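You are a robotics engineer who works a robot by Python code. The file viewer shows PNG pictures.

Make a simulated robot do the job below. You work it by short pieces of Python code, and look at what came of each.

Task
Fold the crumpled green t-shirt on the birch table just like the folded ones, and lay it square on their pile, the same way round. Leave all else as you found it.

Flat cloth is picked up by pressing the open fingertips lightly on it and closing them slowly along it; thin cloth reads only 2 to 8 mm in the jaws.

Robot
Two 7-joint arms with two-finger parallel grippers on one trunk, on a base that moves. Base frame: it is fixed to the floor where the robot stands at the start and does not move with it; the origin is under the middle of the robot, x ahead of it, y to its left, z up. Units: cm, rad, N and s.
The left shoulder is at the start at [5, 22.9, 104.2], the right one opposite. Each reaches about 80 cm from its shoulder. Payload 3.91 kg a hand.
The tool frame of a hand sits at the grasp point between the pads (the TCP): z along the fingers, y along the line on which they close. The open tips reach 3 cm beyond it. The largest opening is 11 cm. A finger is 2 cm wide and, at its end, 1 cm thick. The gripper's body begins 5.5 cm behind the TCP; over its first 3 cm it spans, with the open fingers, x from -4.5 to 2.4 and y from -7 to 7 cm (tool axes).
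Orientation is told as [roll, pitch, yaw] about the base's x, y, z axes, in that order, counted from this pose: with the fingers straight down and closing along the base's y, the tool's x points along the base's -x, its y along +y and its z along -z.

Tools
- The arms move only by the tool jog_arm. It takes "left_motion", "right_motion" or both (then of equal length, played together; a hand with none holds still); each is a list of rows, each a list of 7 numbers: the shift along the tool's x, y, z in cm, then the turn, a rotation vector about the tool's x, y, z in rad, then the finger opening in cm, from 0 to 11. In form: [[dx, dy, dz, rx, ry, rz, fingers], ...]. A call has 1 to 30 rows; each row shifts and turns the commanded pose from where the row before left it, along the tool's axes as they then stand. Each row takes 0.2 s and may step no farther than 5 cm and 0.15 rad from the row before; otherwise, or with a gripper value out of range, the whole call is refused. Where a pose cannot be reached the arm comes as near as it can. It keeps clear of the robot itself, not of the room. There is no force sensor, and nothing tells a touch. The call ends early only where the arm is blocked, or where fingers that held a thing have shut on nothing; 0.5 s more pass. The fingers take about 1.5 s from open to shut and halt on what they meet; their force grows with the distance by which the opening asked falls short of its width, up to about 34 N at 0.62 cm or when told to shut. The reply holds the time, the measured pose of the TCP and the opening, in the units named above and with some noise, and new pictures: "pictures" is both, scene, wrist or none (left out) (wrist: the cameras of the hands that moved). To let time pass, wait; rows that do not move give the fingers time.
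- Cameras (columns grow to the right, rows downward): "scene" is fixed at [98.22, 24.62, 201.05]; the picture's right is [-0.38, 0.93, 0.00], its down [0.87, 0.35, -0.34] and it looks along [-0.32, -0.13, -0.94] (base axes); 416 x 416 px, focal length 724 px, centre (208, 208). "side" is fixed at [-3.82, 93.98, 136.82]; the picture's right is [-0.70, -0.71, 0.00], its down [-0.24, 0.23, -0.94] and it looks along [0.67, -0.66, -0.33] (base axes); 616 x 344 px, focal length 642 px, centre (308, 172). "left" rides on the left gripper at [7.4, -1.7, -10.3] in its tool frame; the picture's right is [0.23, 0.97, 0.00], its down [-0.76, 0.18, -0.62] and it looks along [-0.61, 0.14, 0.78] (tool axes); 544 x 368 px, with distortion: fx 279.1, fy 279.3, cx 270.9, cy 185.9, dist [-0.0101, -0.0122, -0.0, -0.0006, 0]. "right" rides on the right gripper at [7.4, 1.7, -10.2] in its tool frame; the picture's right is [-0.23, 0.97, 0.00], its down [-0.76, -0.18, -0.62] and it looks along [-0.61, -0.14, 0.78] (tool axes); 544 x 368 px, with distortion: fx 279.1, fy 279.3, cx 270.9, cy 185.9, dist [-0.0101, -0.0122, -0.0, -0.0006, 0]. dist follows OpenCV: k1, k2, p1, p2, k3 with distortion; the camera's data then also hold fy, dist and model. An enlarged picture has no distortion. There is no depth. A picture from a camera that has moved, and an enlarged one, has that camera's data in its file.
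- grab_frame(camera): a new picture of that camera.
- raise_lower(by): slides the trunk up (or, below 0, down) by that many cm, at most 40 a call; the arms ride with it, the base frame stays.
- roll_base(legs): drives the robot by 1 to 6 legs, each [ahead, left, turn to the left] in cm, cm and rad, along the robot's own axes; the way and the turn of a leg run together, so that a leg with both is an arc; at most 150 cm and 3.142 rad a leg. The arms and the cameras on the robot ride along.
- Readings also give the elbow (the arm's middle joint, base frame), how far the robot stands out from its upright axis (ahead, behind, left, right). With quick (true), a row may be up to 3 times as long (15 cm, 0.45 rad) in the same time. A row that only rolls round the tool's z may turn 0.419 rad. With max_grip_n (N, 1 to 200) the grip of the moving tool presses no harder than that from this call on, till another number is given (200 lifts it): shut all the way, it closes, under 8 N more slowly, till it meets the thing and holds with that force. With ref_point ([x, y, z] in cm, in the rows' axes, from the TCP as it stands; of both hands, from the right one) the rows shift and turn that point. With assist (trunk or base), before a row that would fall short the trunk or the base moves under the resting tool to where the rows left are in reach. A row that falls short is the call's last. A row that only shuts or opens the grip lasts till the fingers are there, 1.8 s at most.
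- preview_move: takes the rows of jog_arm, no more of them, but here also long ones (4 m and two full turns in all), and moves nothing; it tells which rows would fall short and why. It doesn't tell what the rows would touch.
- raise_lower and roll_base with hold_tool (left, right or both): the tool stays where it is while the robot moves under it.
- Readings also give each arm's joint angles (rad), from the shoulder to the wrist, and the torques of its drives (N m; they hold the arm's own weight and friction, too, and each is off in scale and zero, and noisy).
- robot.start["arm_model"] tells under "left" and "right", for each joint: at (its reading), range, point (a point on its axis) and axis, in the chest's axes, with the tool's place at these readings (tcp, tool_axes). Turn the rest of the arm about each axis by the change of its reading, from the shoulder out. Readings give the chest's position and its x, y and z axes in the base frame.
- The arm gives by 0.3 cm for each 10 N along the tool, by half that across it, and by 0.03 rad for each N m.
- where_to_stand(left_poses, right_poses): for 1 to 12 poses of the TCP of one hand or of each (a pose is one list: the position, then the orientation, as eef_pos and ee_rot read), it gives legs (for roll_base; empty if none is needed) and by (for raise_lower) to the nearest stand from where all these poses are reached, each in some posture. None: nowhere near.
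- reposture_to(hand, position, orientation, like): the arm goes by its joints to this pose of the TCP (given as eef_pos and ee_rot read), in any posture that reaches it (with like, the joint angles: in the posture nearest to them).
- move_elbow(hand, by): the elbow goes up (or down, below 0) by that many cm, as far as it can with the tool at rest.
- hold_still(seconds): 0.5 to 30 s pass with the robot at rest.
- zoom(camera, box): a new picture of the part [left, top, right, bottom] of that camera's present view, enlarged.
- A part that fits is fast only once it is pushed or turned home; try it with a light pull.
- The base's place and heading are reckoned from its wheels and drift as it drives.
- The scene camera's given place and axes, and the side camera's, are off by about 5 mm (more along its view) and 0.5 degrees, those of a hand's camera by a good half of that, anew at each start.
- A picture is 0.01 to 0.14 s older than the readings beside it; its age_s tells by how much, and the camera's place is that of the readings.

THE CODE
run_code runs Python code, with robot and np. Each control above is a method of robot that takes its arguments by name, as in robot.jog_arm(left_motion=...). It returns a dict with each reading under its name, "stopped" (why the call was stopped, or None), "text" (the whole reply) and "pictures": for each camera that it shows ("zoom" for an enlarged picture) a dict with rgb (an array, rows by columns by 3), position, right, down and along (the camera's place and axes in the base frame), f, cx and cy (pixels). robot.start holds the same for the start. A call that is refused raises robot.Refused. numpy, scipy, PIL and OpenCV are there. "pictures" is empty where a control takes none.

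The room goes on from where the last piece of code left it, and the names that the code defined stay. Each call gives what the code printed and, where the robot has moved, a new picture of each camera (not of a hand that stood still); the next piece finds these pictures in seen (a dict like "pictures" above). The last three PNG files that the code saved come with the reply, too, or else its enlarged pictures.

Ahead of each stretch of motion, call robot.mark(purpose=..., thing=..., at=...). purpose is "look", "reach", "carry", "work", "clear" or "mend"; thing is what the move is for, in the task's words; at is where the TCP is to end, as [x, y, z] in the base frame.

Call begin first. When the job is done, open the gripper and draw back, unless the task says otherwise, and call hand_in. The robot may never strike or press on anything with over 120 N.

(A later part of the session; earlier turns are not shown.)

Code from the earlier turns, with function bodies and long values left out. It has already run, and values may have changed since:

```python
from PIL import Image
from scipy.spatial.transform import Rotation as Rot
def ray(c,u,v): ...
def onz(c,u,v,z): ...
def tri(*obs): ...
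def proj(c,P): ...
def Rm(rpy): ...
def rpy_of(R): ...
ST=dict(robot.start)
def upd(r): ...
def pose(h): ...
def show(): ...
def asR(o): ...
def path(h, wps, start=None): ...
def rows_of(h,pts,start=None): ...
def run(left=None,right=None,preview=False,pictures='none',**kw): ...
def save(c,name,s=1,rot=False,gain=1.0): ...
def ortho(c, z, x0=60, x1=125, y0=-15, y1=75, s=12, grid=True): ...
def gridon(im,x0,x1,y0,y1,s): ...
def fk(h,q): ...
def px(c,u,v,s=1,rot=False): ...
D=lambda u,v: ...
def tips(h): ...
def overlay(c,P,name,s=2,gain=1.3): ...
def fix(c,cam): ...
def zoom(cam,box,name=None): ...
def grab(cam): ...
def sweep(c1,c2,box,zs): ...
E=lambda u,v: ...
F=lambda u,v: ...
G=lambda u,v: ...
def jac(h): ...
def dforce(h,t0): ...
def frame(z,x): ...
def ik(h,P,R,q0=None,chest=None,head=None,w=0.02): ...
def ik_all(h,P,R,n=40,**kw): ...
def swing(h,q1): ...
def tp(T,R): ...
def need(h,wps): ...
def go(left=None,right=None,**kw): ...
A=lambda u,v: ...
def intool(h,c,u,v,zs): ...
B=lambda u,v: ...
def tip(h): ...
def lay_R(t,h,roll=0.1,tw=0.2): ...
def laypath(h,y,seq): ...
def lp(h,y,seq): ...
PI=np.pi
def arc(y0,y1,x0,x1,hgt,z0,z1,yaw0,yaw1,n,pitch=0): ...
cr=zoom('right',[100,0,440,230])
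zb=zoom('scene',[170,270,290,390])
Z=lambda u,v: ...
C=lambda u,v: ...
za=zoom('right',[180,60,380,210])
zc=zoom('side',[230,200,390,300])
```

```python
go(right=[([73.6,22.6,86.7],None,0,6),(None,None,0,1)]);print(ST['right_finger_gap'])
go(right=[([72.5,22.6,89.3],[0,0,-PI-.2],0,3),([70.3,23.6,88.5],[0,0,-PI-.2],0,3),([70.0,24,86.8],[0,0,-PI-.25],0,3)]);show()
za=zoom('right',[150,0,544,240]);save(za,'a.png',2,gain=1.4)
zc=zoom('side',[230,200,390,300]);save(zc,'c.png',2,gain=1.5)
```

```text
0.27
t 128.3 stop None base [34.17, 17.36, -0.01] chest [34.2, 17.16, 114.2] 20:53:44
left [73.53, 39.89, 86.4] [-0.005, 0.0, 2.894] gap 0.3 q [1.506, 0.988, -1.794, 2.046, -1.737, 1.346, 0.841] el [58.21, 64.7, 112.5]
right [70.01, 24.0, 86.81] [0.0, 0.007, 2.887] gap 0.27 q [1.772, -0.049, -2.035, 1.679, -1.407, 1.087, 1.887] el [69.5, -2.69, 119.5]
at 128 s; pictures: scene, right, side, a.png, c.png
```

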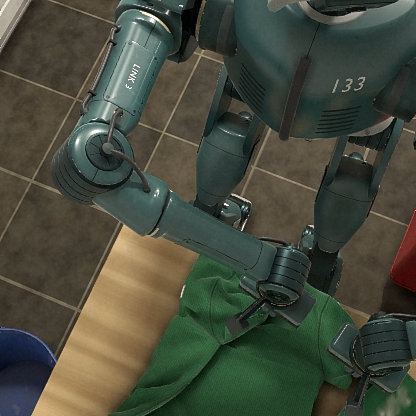

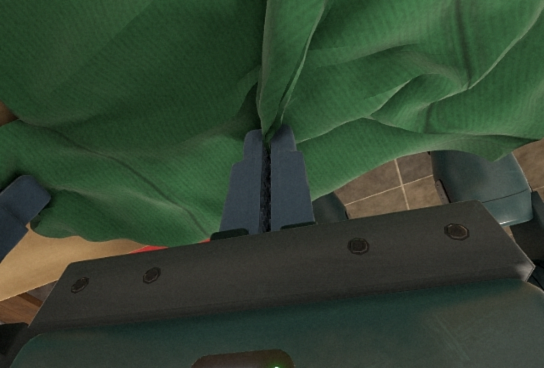

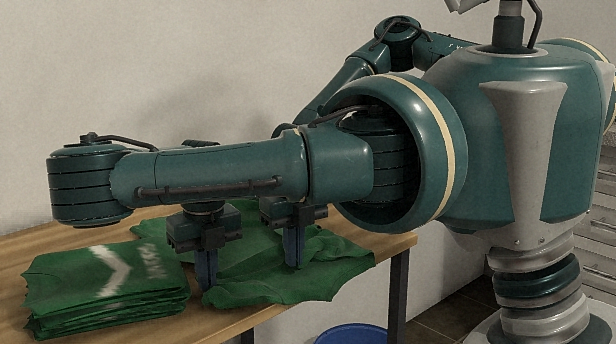

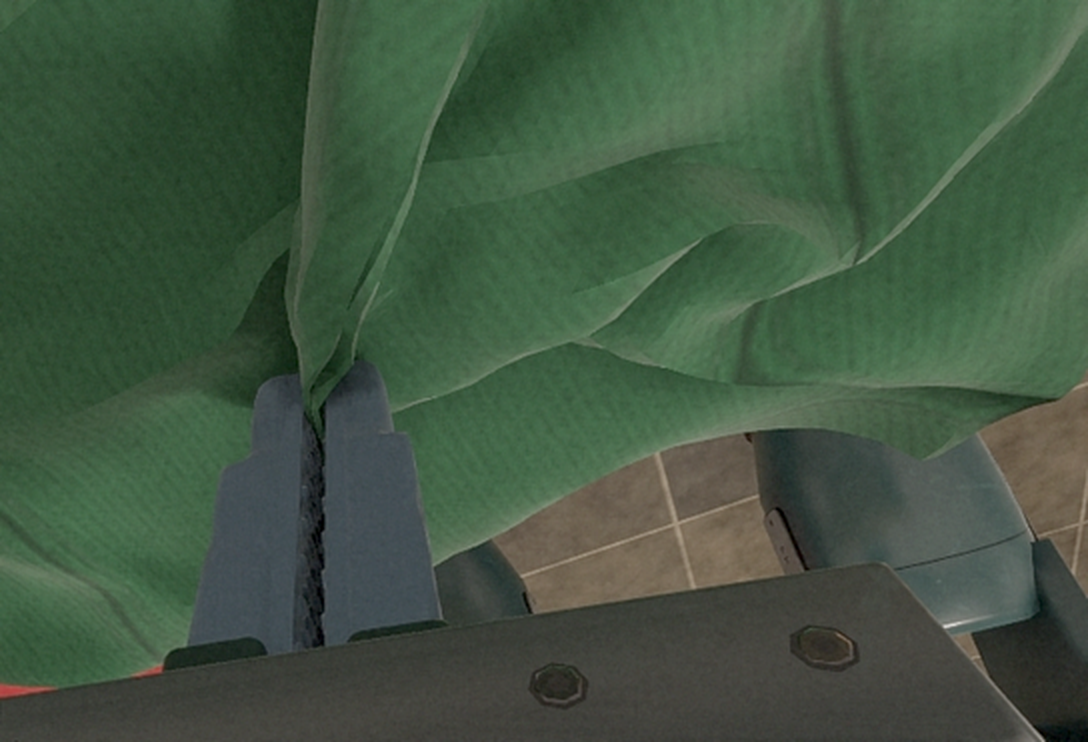

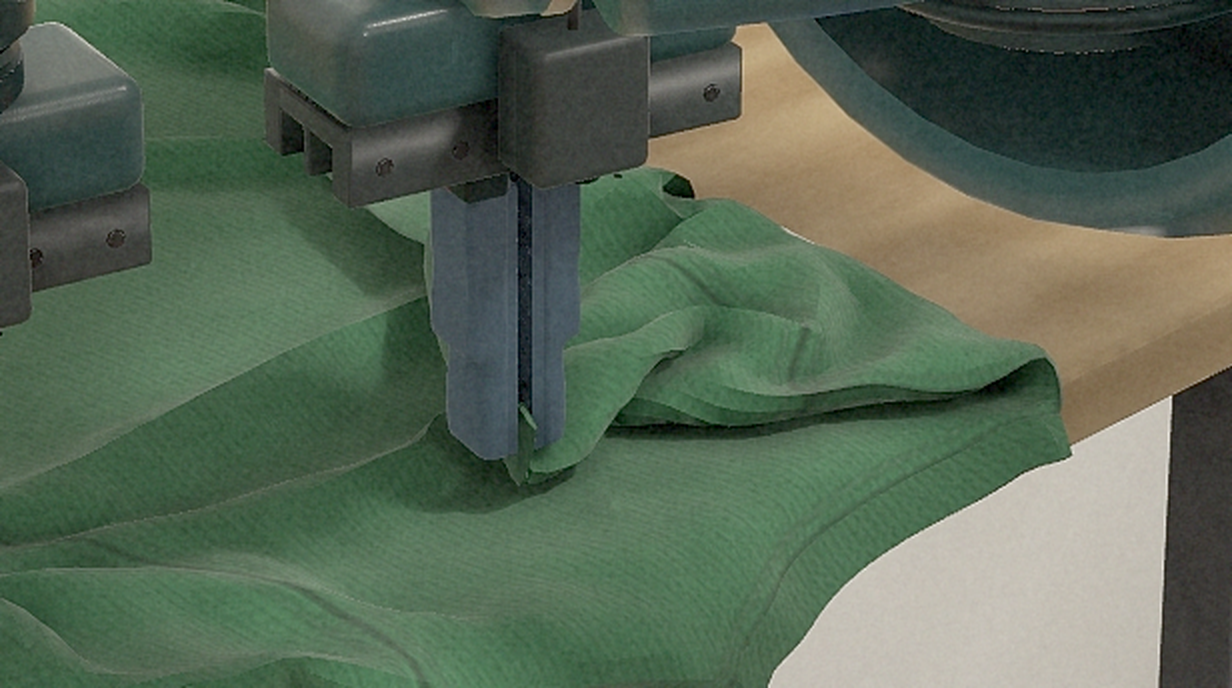

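```python
robot.mark(purpose='clear',thing='first sleeve of the green t-shirt',at=[92,0,100])
go(right=[([70,24.8,86.6],None,2.5,3),([70,25.2,88.5],None,2.8,2),([72,23,93],None,3,2),([92,1,102],[0,-.15,-PI],3.6,8)]);show()
zb=zoom('scene',[60,216,400,416]);Image.fromarray(ortho(zb,82.9,58,105,-12,50,16)).save('b.png')
zc=zoom('side',[110,170,400,310]);save(zc,'c.png',2,gain=1.5)
```

```text
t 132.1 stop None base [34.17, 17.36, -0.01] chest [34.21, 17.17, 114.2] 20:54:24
left [73.54, 39.89, 86.4] [-0.005, 0.0, 2.894] gap 0.3 q [1.506, 0.988, -1.794, 2.046, -1.737, 1.346, 0.841] el [58.21, 64.7, 112.5]
right [92.16, 1.05, 101.86] [0.002, -0.157, -3.142] gap 3.46 q [1.813, 0.288, -1.874, 0.883, -1.164, 1.677, 0.552] el [68.49, -13.0, 120.92]
at 132 s; pictures: scene, right, side, b.png, c.png
```

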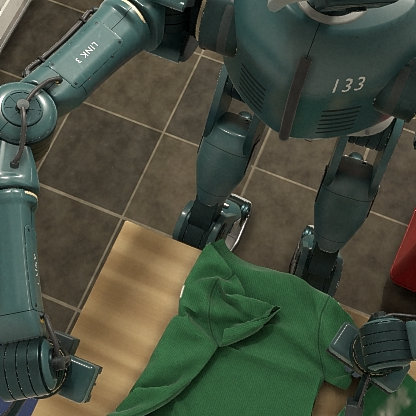

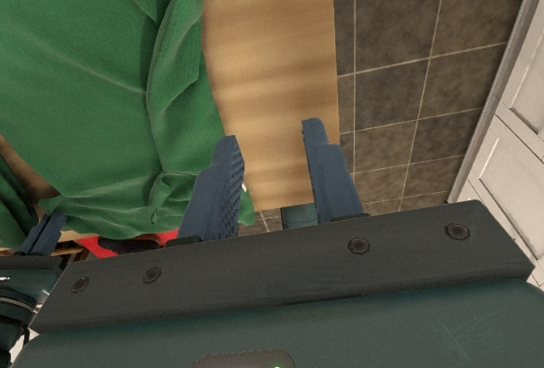

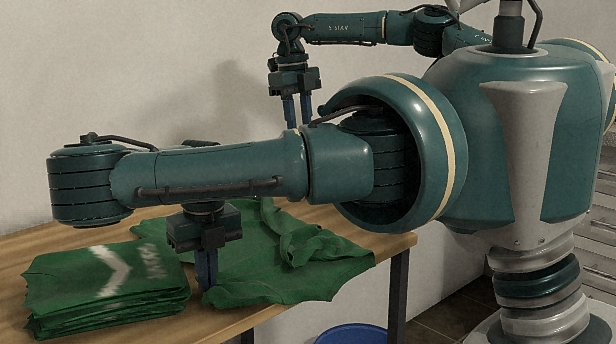

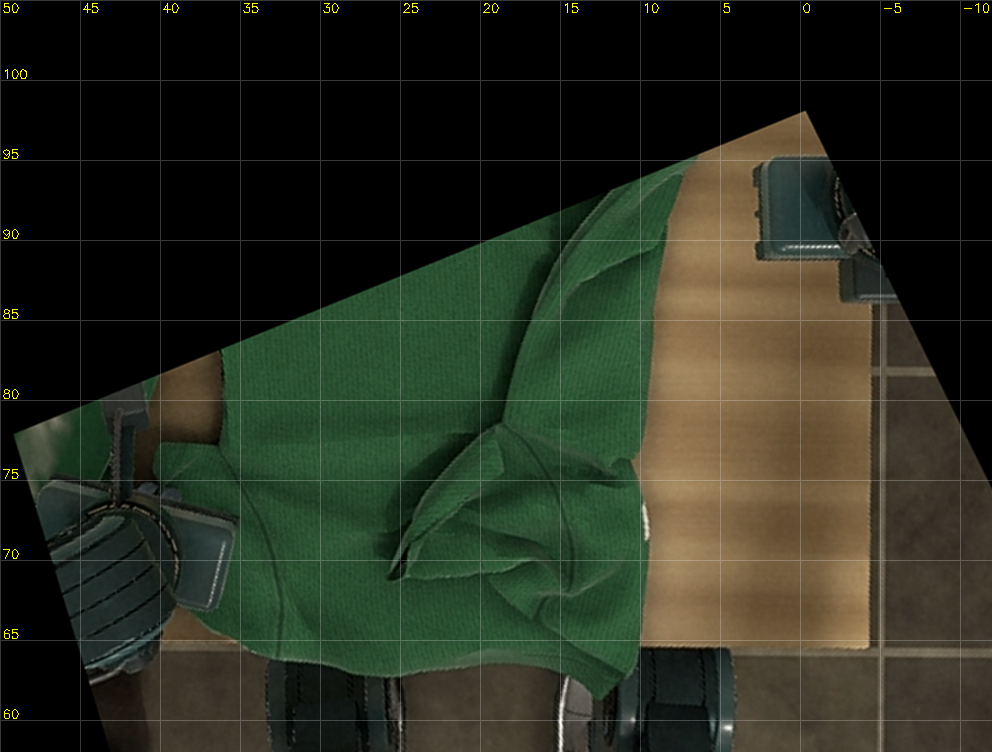

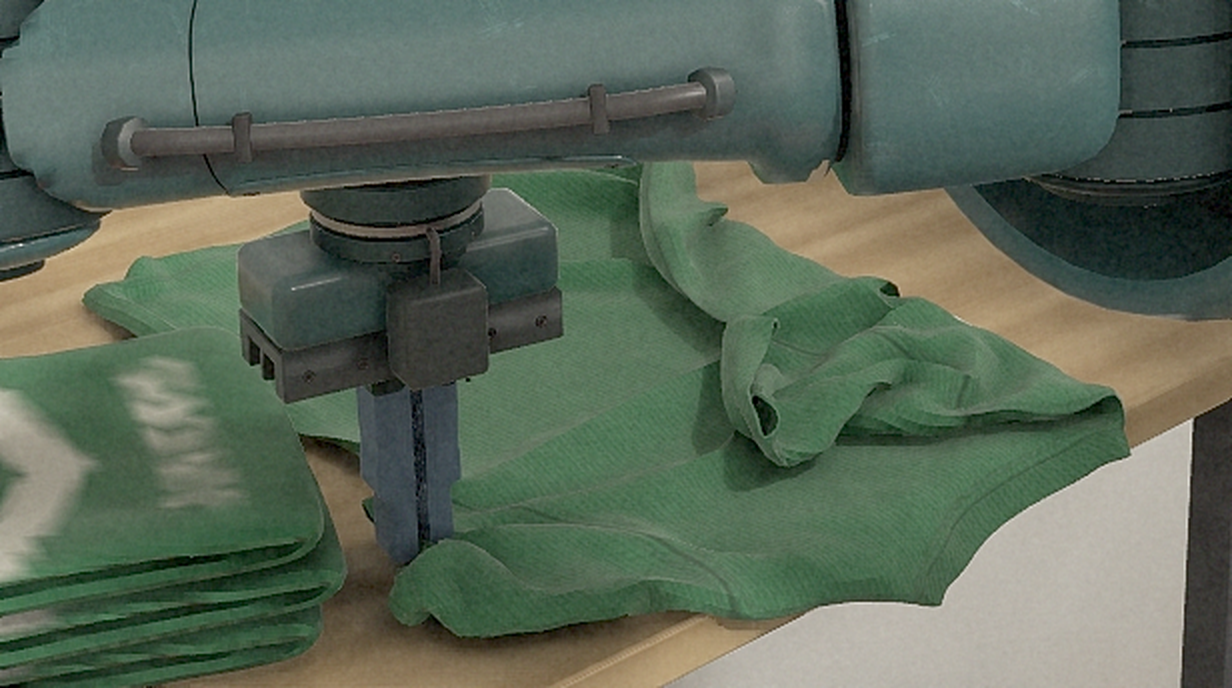

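```python
def arc2(P0,P1,hgt,yaw0,yaw1,roll0,roll1,n,pitch=0,pitch1=None):
    out=[];P0=np.array(P0,float);P1=np.array(P1,float);pitch1=pitch if pitch1 is None else pitch1
    for i in range(1,n+1):
        s=i/n;a=PI*s
        R=Rot.from_euler('y',pitch+(pitch1-pitch)*s).as_matrix()@Rot.from_euler('x',roll0+(roll1-roll0)*s).as_matrix()@Rm([0,0,yaw0+(yaw1-yaw0)*s])
        P=P0+(P1-P0)*(1-np.cos(a))/2;P[2]+=hgt*np.sin(a)
        out.append((tp(P,R),R,0,1))
    return out
wl=arc2([73.5,39.9,83.4],[73.0,19.2,85.6],9.5,-PI-.25,-PI+.2,0,0.6,18)
r=go(left=wl,preview=True);print(wl[-1][1][:,2],ik('left',wl[-1][0],wl[-1][1]))
if 'every row' in r['text']:
    robot.mark(purpose='work',thing='green t-shirt: fold the second sleeve and side over',at=list(wl[-1][0]))
    go(left=wl);show()
    zb=zoom('scene',[60,216,400,416]);Image.fromarray(ortho(zb,82.9,58,105,-12,50,16)).save('b.png')
    zc=zoom('side',[110,170,400,310]);save(zc,'c.png',2,gain=1.5)
    cl=grab('left');save(cl,'a.png',2)
```

```text
every row is in reach
[ 0.          0.56464247 -0.82533561] (array([ 1.52, -0.07, -1.85,  1.45, -1.6 ,  1.89,  1.74]), 0.0, 0.0, array([ 70.,  36., 112.]))
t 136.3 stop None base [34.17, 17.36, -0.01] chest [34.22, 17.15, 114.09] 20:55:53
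left [72.92, 17.49, 88.09] [-0.593, 0.108, -2.978] gap 0.3 q [1.662, -0.129, -2.011, 1.447, -1.433, 1.738, 1.728] el [69.79, 33.99, 116.01]
right [92.14, 1.09, 101.84] [0.002, -0.156, -3.142] gap 3.46 q [1.813, 0.286, -1.874, 0.885, -1.164, 1.677, 0.553] el [68.5, -12.9, 120.79]
at 136 s; pictures: scene, left, side, b.png, c.png, a.png
```

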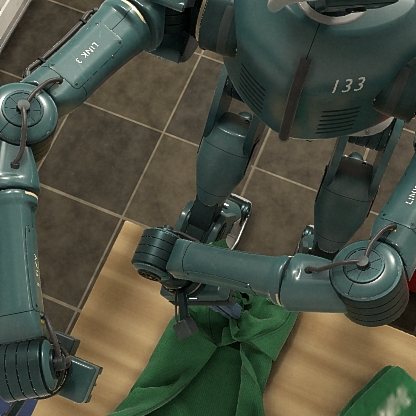

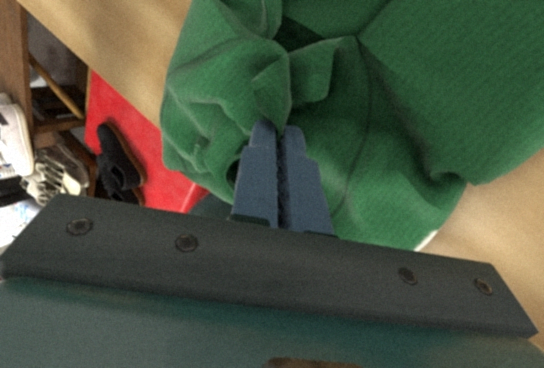

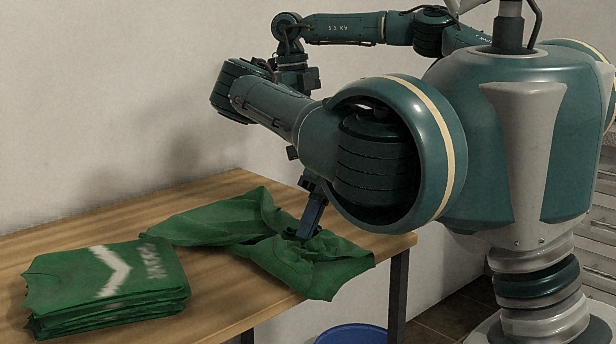

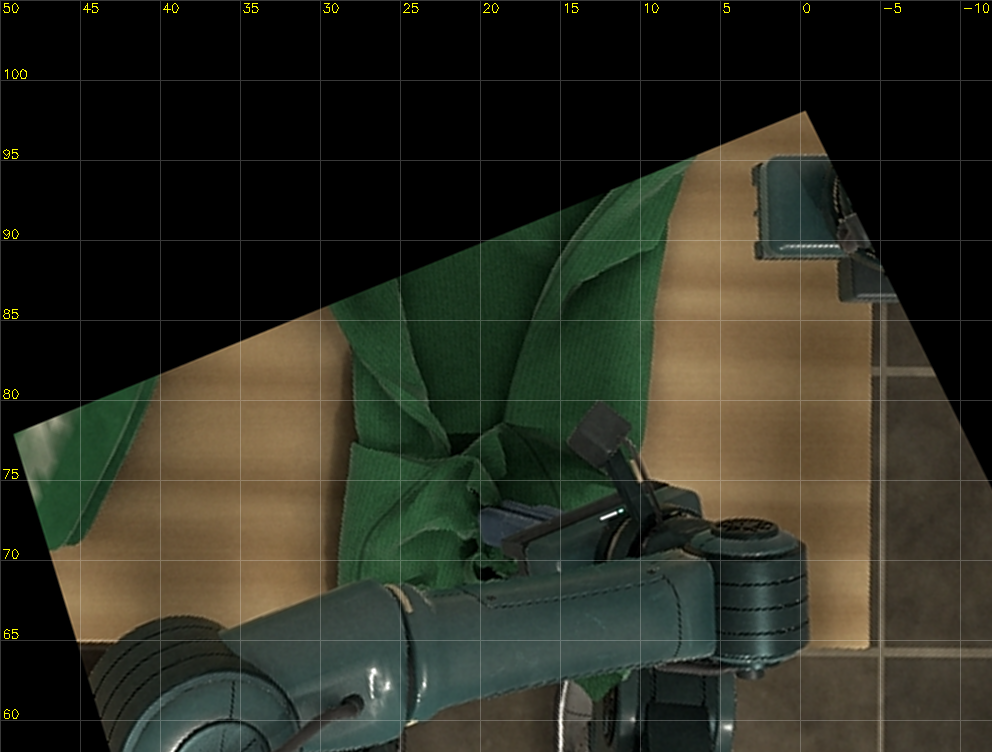

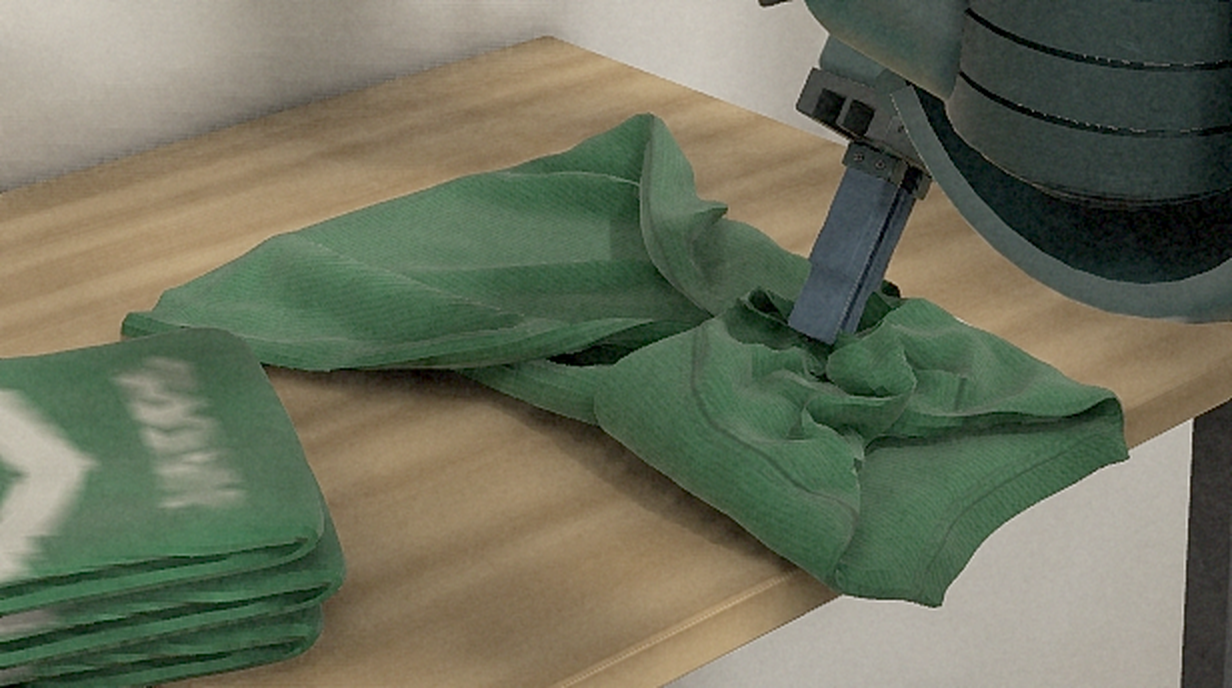

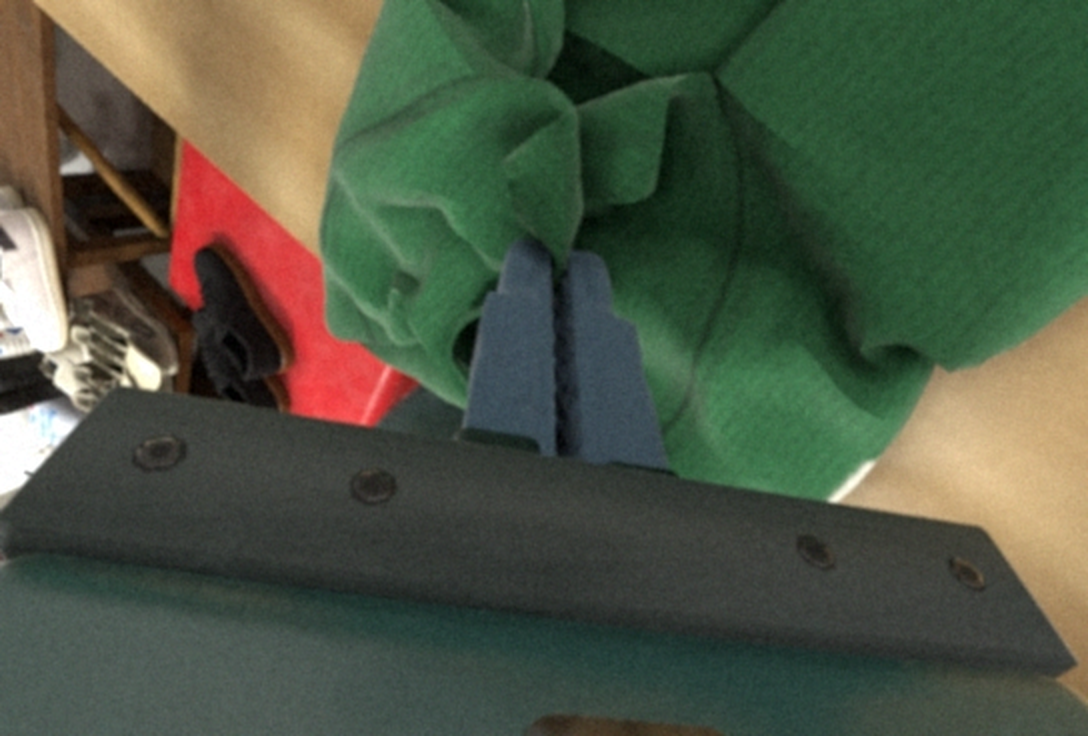

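```python
R=Rot.from_euler('x',0.6).as_matrix()@Rm([0,0,-PI+.2])
go(left=[(tp([72.6,17.8,87.2],R),R,0,3),(tp([72.4,16.3,85.2],R),R,0,4)]);show()
zb=zoom('scene',[60,216,400,416]);Image.fromarray(ortho(zb,82.9,58,105,-12,50,16)).save('b.png')
zc=zoom('side',[220,205,390,305]);save(zc,'c.png',2,gain=1.5)
cl=grab('left');save(cl,'a.png',2)
```

```text
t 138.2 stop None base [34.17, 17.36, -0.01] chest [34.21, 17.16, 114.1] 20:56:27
left [72.36, 14.61, 87.67] [-0.594, 0.119, -2.979] gap 0.3 q [1.637, -0.22, -2.005, 1.354, -1.428, 1.752, 1.733] el [69.22, 31.2, 115.31]
right [92.14, 1.1, 101.84] [0.002, -0.156, -3.142] gap 3.46 q [1.813, 0.286, -1.874, 0.885, -1.164, 1.677, 0.553] el [68.5, -12.9, 120.79]
at 139 s; pictures: scene, left, side, b.png, c.png, a.png
```

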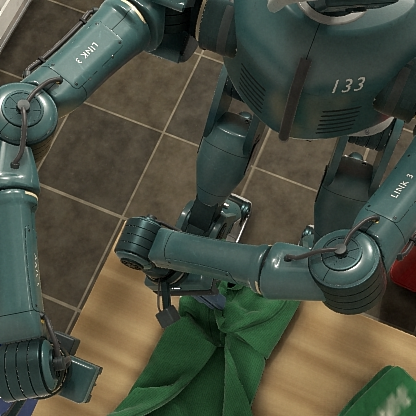

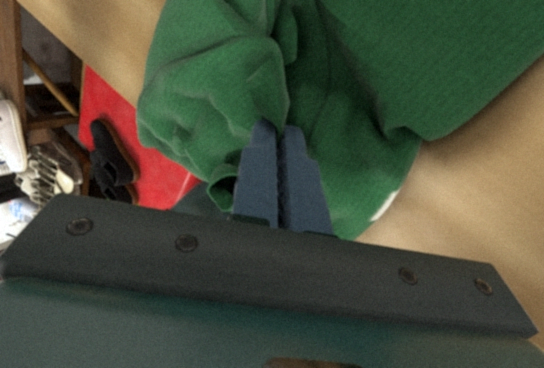

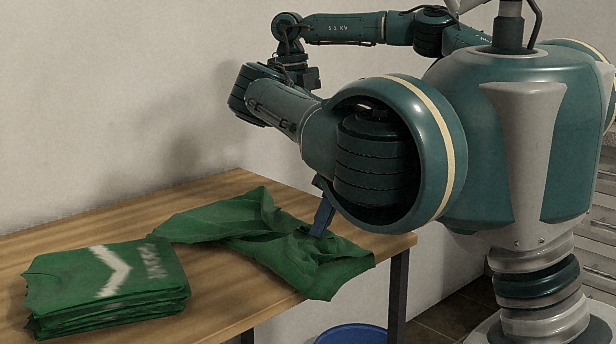

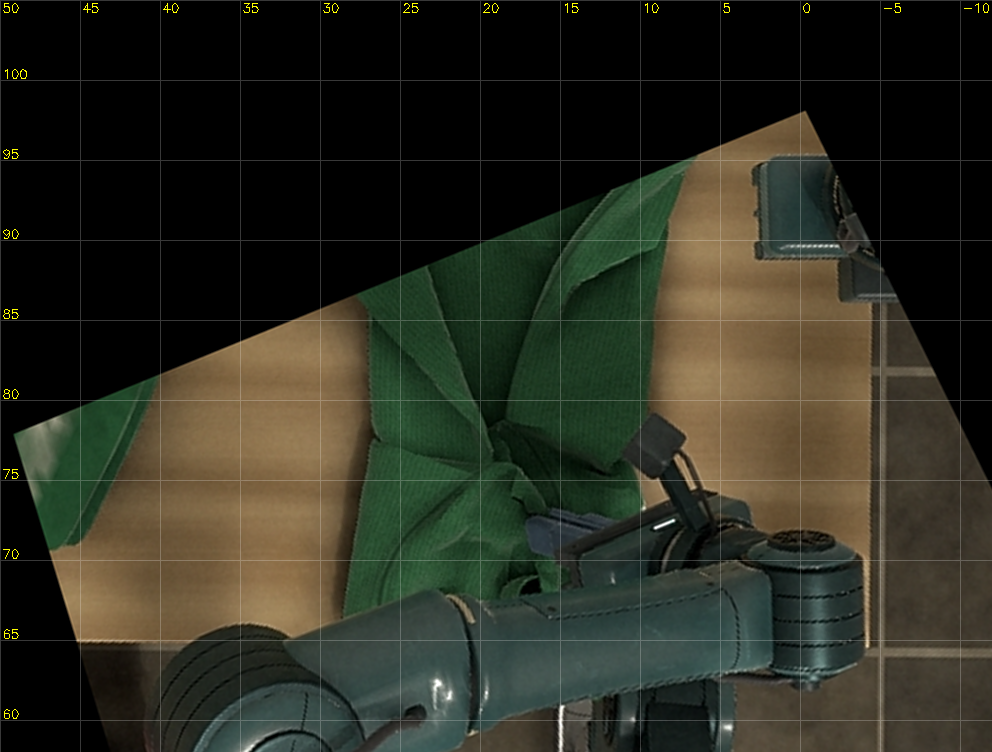

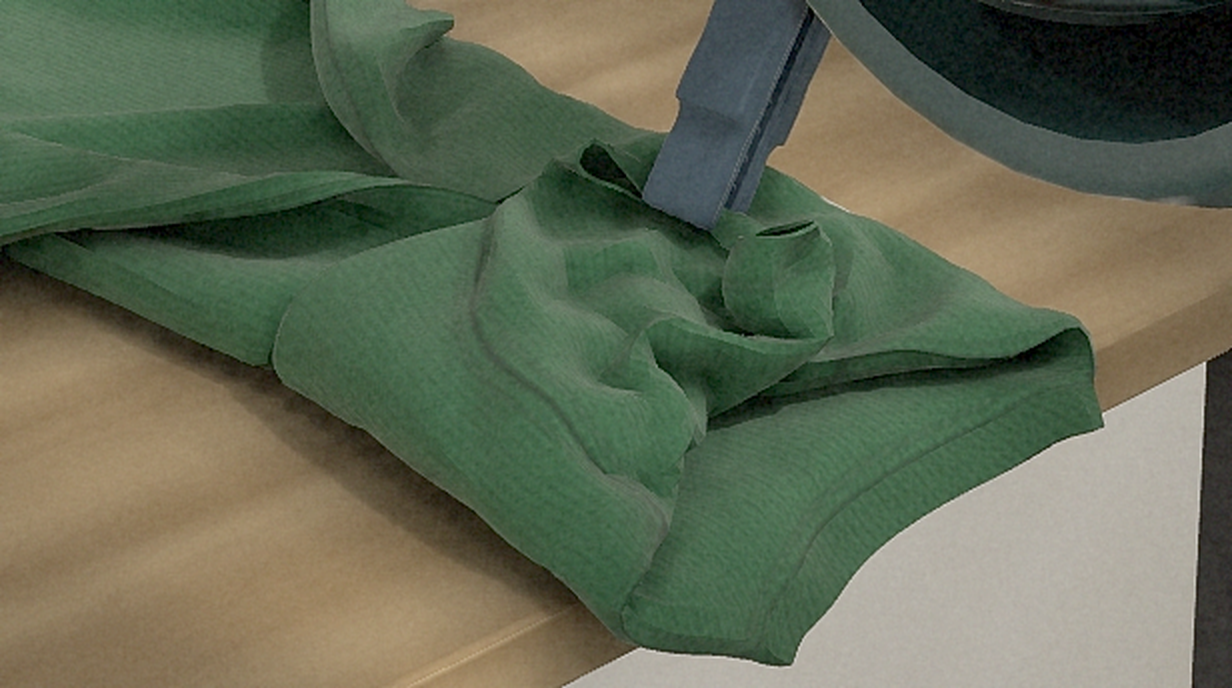

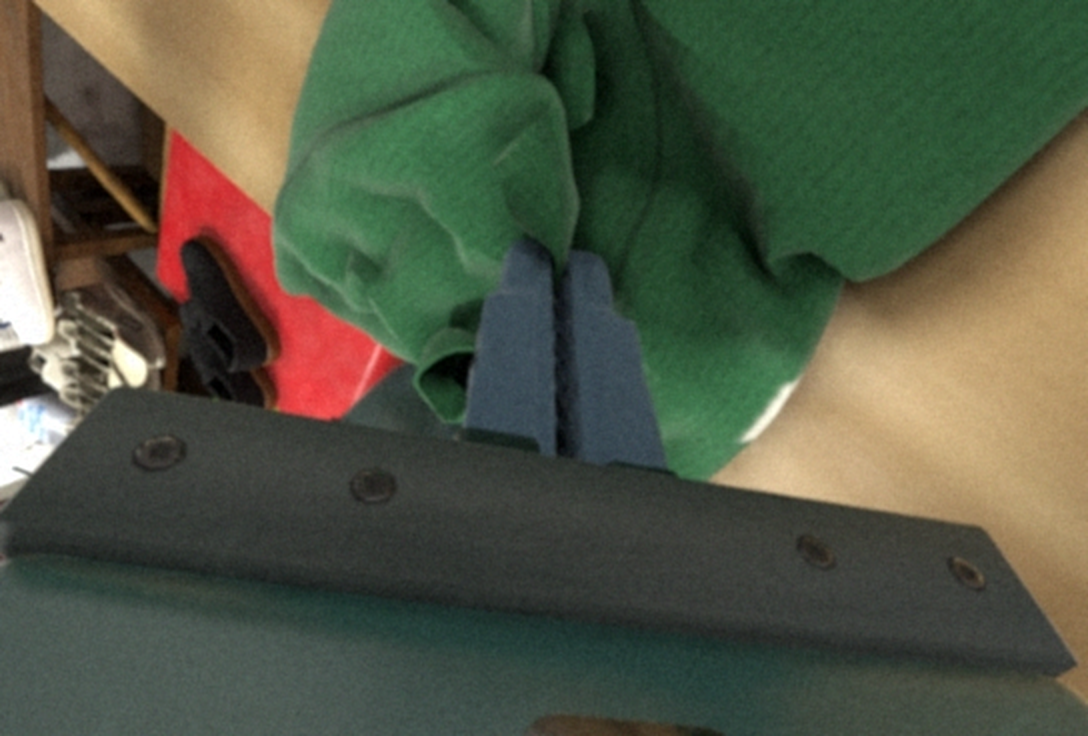

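```python
robot.mark(purpose='clear',thing='second sleeve of the green t-shirt',at=[92,34,102])
go(left=[(tp([73.0,17.5,84.8],R),R,0,3),(tp([73.0,16.8,84.9],R),R,2,3),(tp([73,14.5,87.5],R),R,2.4,3),(tp([76,17,93],R),R,3,3),([92,35,102],[0,-.15,-PI],3.6,8)]);show()
zb=zoom('scene',[60,216,400,416]);Image.fromarray(ortho(zb,82.9,58,105,-12,50,16)).save('b.png')
zc=zoom('side',[110,170,400,310]);save(zc,'c.png',2,gain=1.5)
za=zoom('scene',[170,230,310,370]);save(za,'a.png',2.2,gain=1.3)
```

```text
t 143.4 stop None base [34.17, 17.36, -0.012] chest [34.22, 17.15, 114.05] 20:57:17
left [92.04, 35.14, 101.79] [0.009, -0.159, -3.14] gap 3.57 q [1.782, 0.377, -1.784, 0.941, -1.243, 1.71, 0.56] el [68.51, 49.42, 119.8]
right [92.14, 1.08, 101.83] [0.002, -0.156, 3.142] gap 3.46 q [1.815, 0.286, -1.874, 0.885, -1.164, 1.677, 0.553] el [68.5, -12.99, 120.82]
at 143 s; pictures: scene, left, side, b.png, c.png, a.png
```

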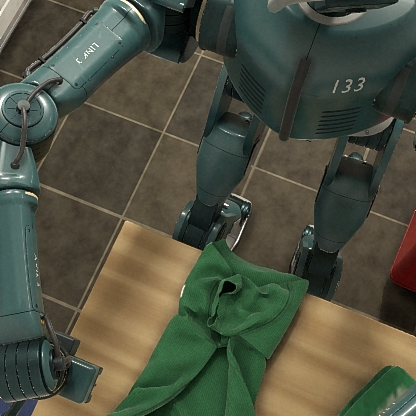

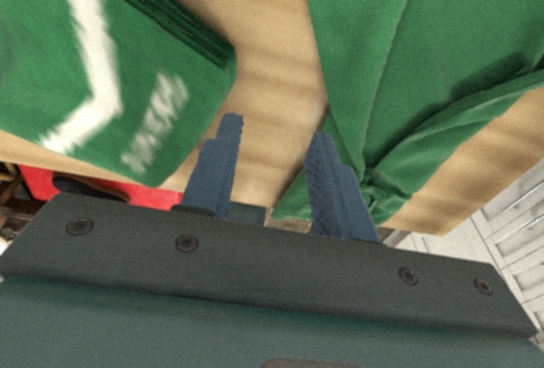

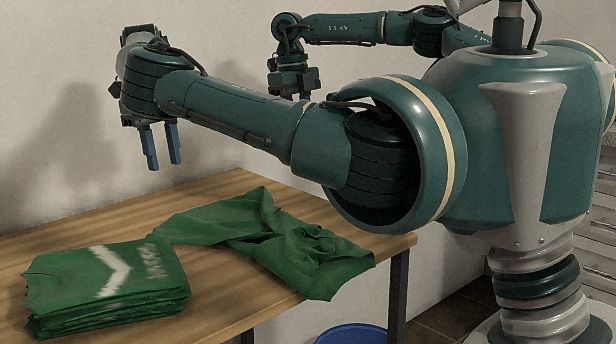

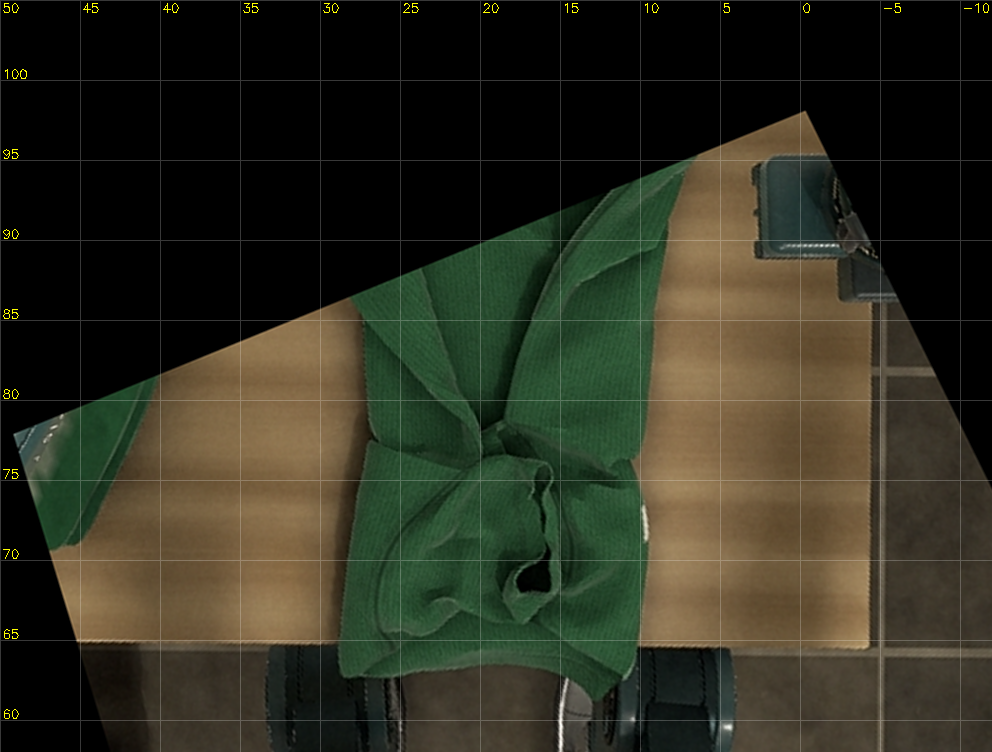

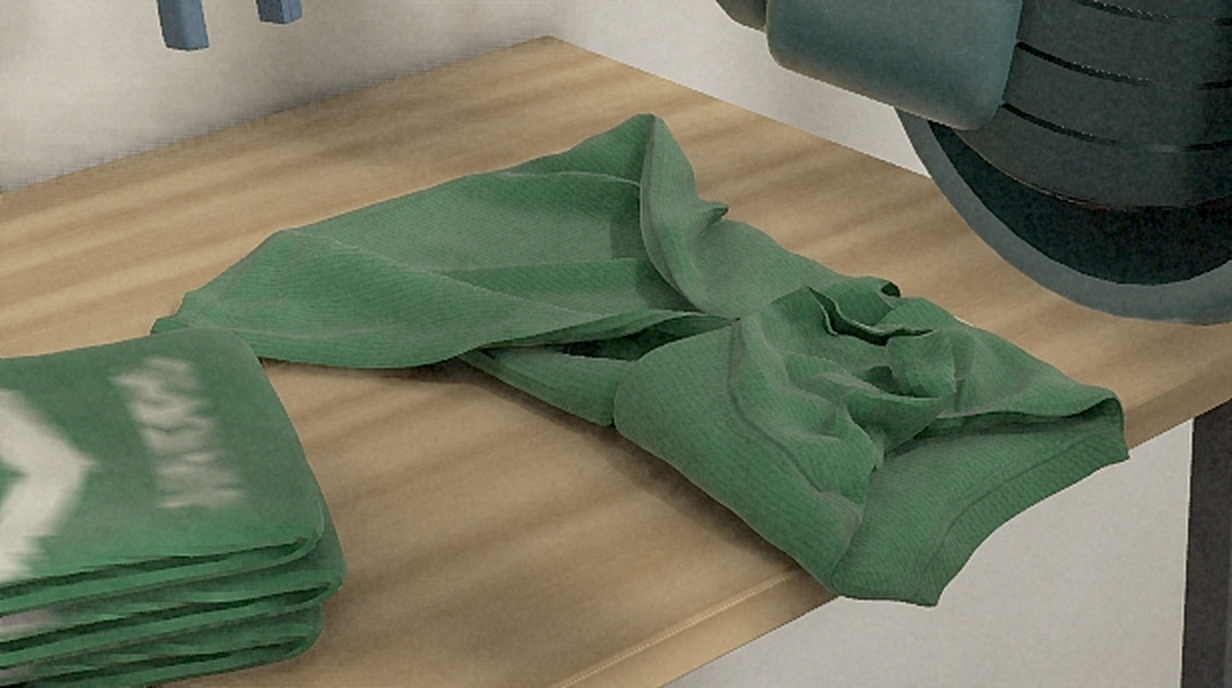

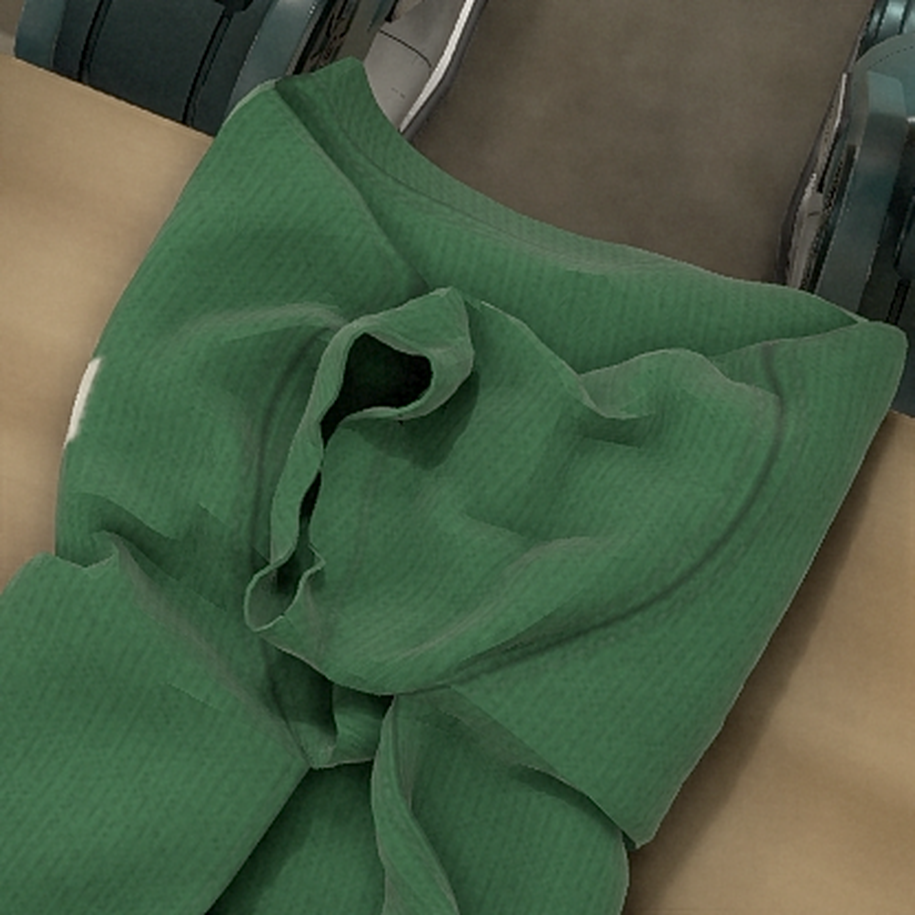

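```python
robot.mark(purpose='reach',thing='hem corners of the green t-shirt',at=[103,3,95])
upd(robot.roll_base(legs=[[8,1,0]]))
def RT(pitch,yaw=-PI,roll=0): return Rot.from_euler('y',pitch).as_matrix()@Rot.from_euler('x',roll).as_matrix()@Rm([0,0,yaw])
Rh=RT(-0.35)
wl=[(tp([104,32,93],Rh),Rh,3.8,4)];wr=[(tp([105,5,93],Rh),Rh,3.8,4)]
r=go(left=wl,right=wr,preview=True)
go(left=wl,right=wr);show()
cl=grab('left');cr=grab('right')
Image.fromarray(ortho(cl,82.6,80,118,12,50,22)).save('a.png')
Image.fromarray(ortho(cr,82.6,80,118,-10,28,22)).save('b.png')
zc=zoom('side',[110,150,330,280]);overlay(zc,np.r_[tips('left'),tips('right')],'c.png',gain=1.5)
```

```text
every row is in reach
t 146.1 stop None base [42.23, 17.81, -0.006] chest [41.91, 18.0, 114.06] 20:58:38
left [102.95, 31.98, 95.86] [0.0, 0.356, 3.138] gap 3.57 q [1.747, 0.471, -1.869, 1.354, -1.655, 1.169, 0.93] el [75.41, 53.0, 118.5]
right [103.96, 5.01, 95.82] [0.003, 0.353, -3.14] gap 3.76 q [1.794, 0.372, -1.97, 1.258, -1.552, 1.112, 0.897] el [75.6, -14.7, 119.92]
at 146 s; pictures: scene, right, left, side, a.png, b.png, c.png
```

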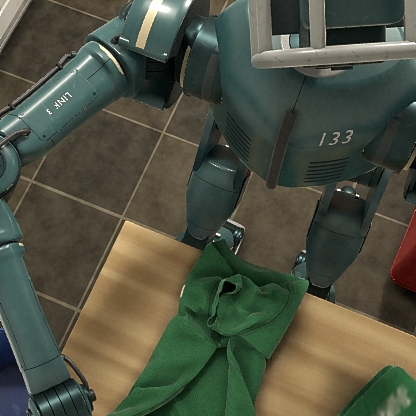

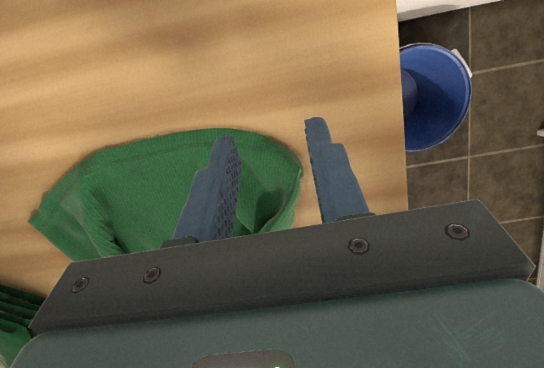

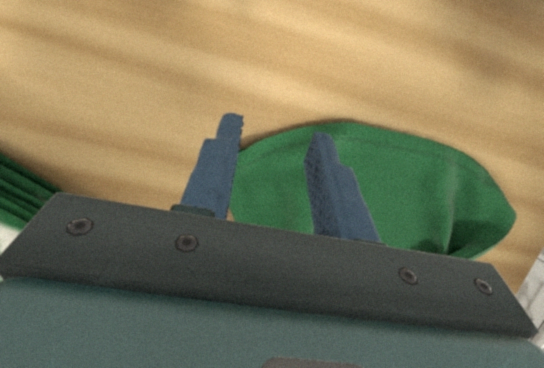

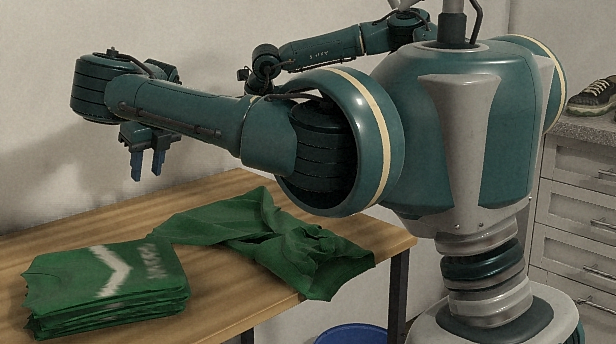

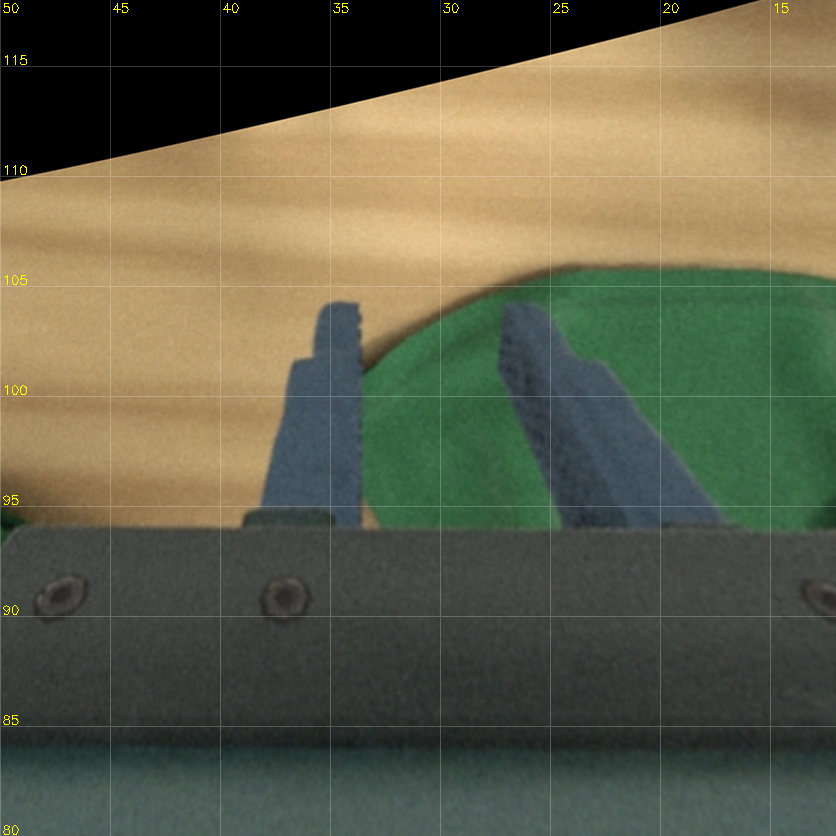

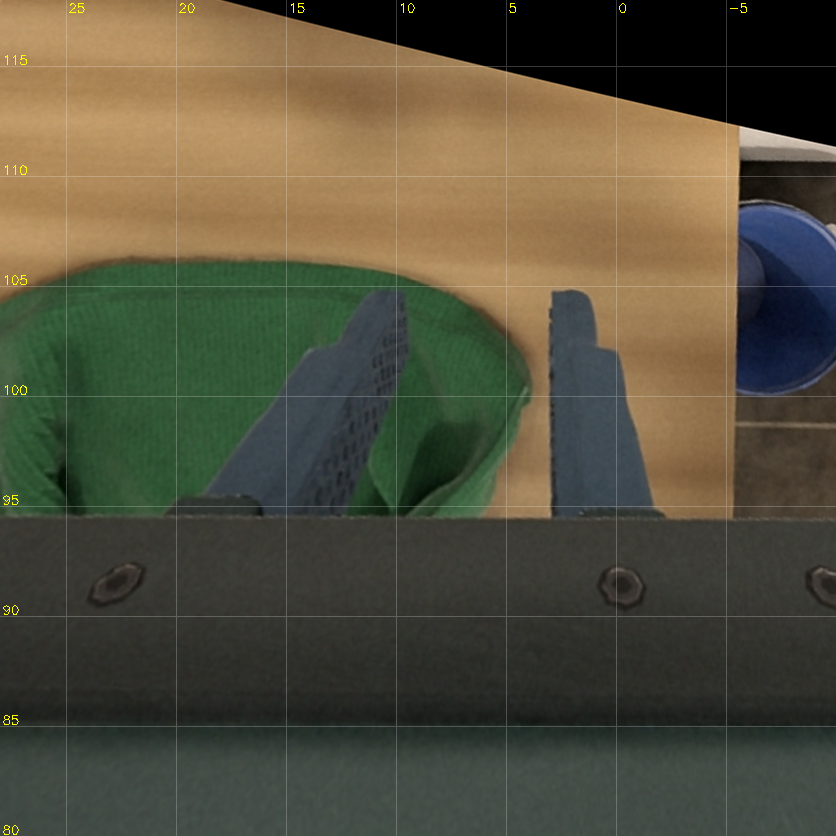

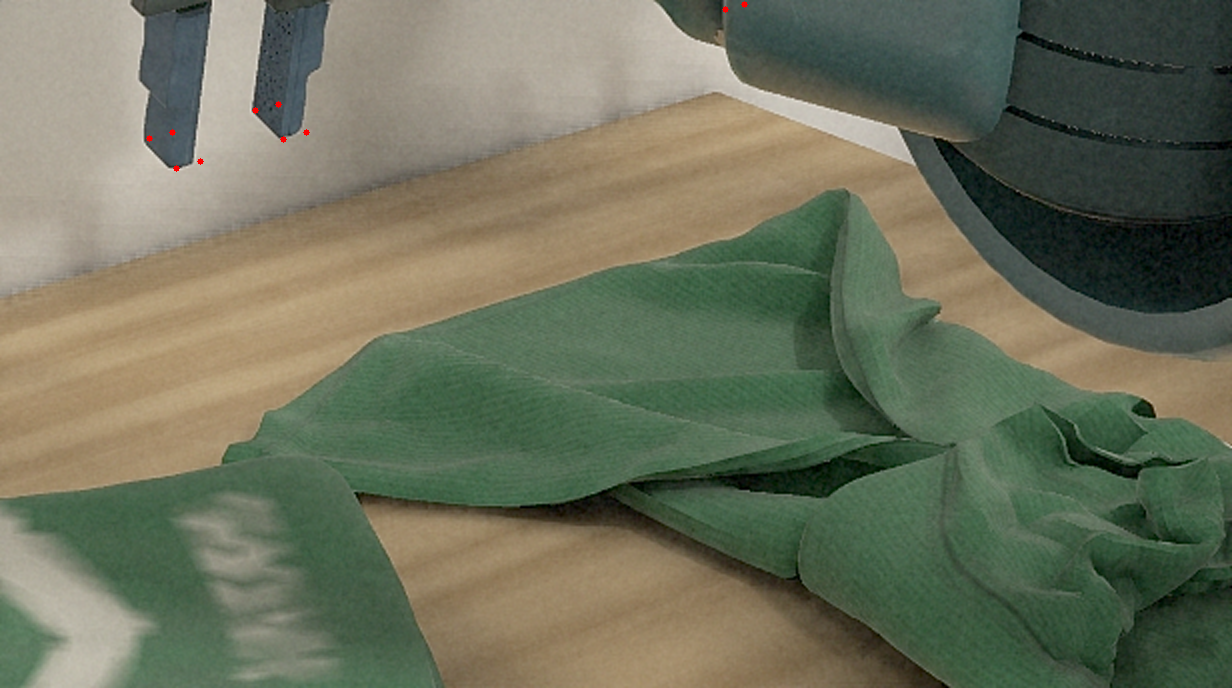

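```python
za=zoom('right',[225,115,335,235]);save(za,'a.png',2,gain=1.5)
zb=zoom('right',[10,145,150,265]);save(zb,'b.png',2,gain=1.5)
zl=zoom('left',[420,130,544,265]);save(zl,'c.png',2,gain=1.5)
C=lambda u,v:px(zc,u,v,2)
print('R corner',tri(C(846,189),(cr,304,172)),tri((cl,516,216),(cr,304,172)))
print('L corner',tri(C(224,452),(cr,29,221)))
```

```text
R corner (array([100.7 ,   3.93,  84.42]), [0.27, 0.27]) (array([100.23,   3.73,  83.68]), [0.09, 0.09])
L corner (array([100.27,  35.24,  82.09]), [0.24, 0.24])
at 146 s; pictures: a.png, b.png, c.png
```

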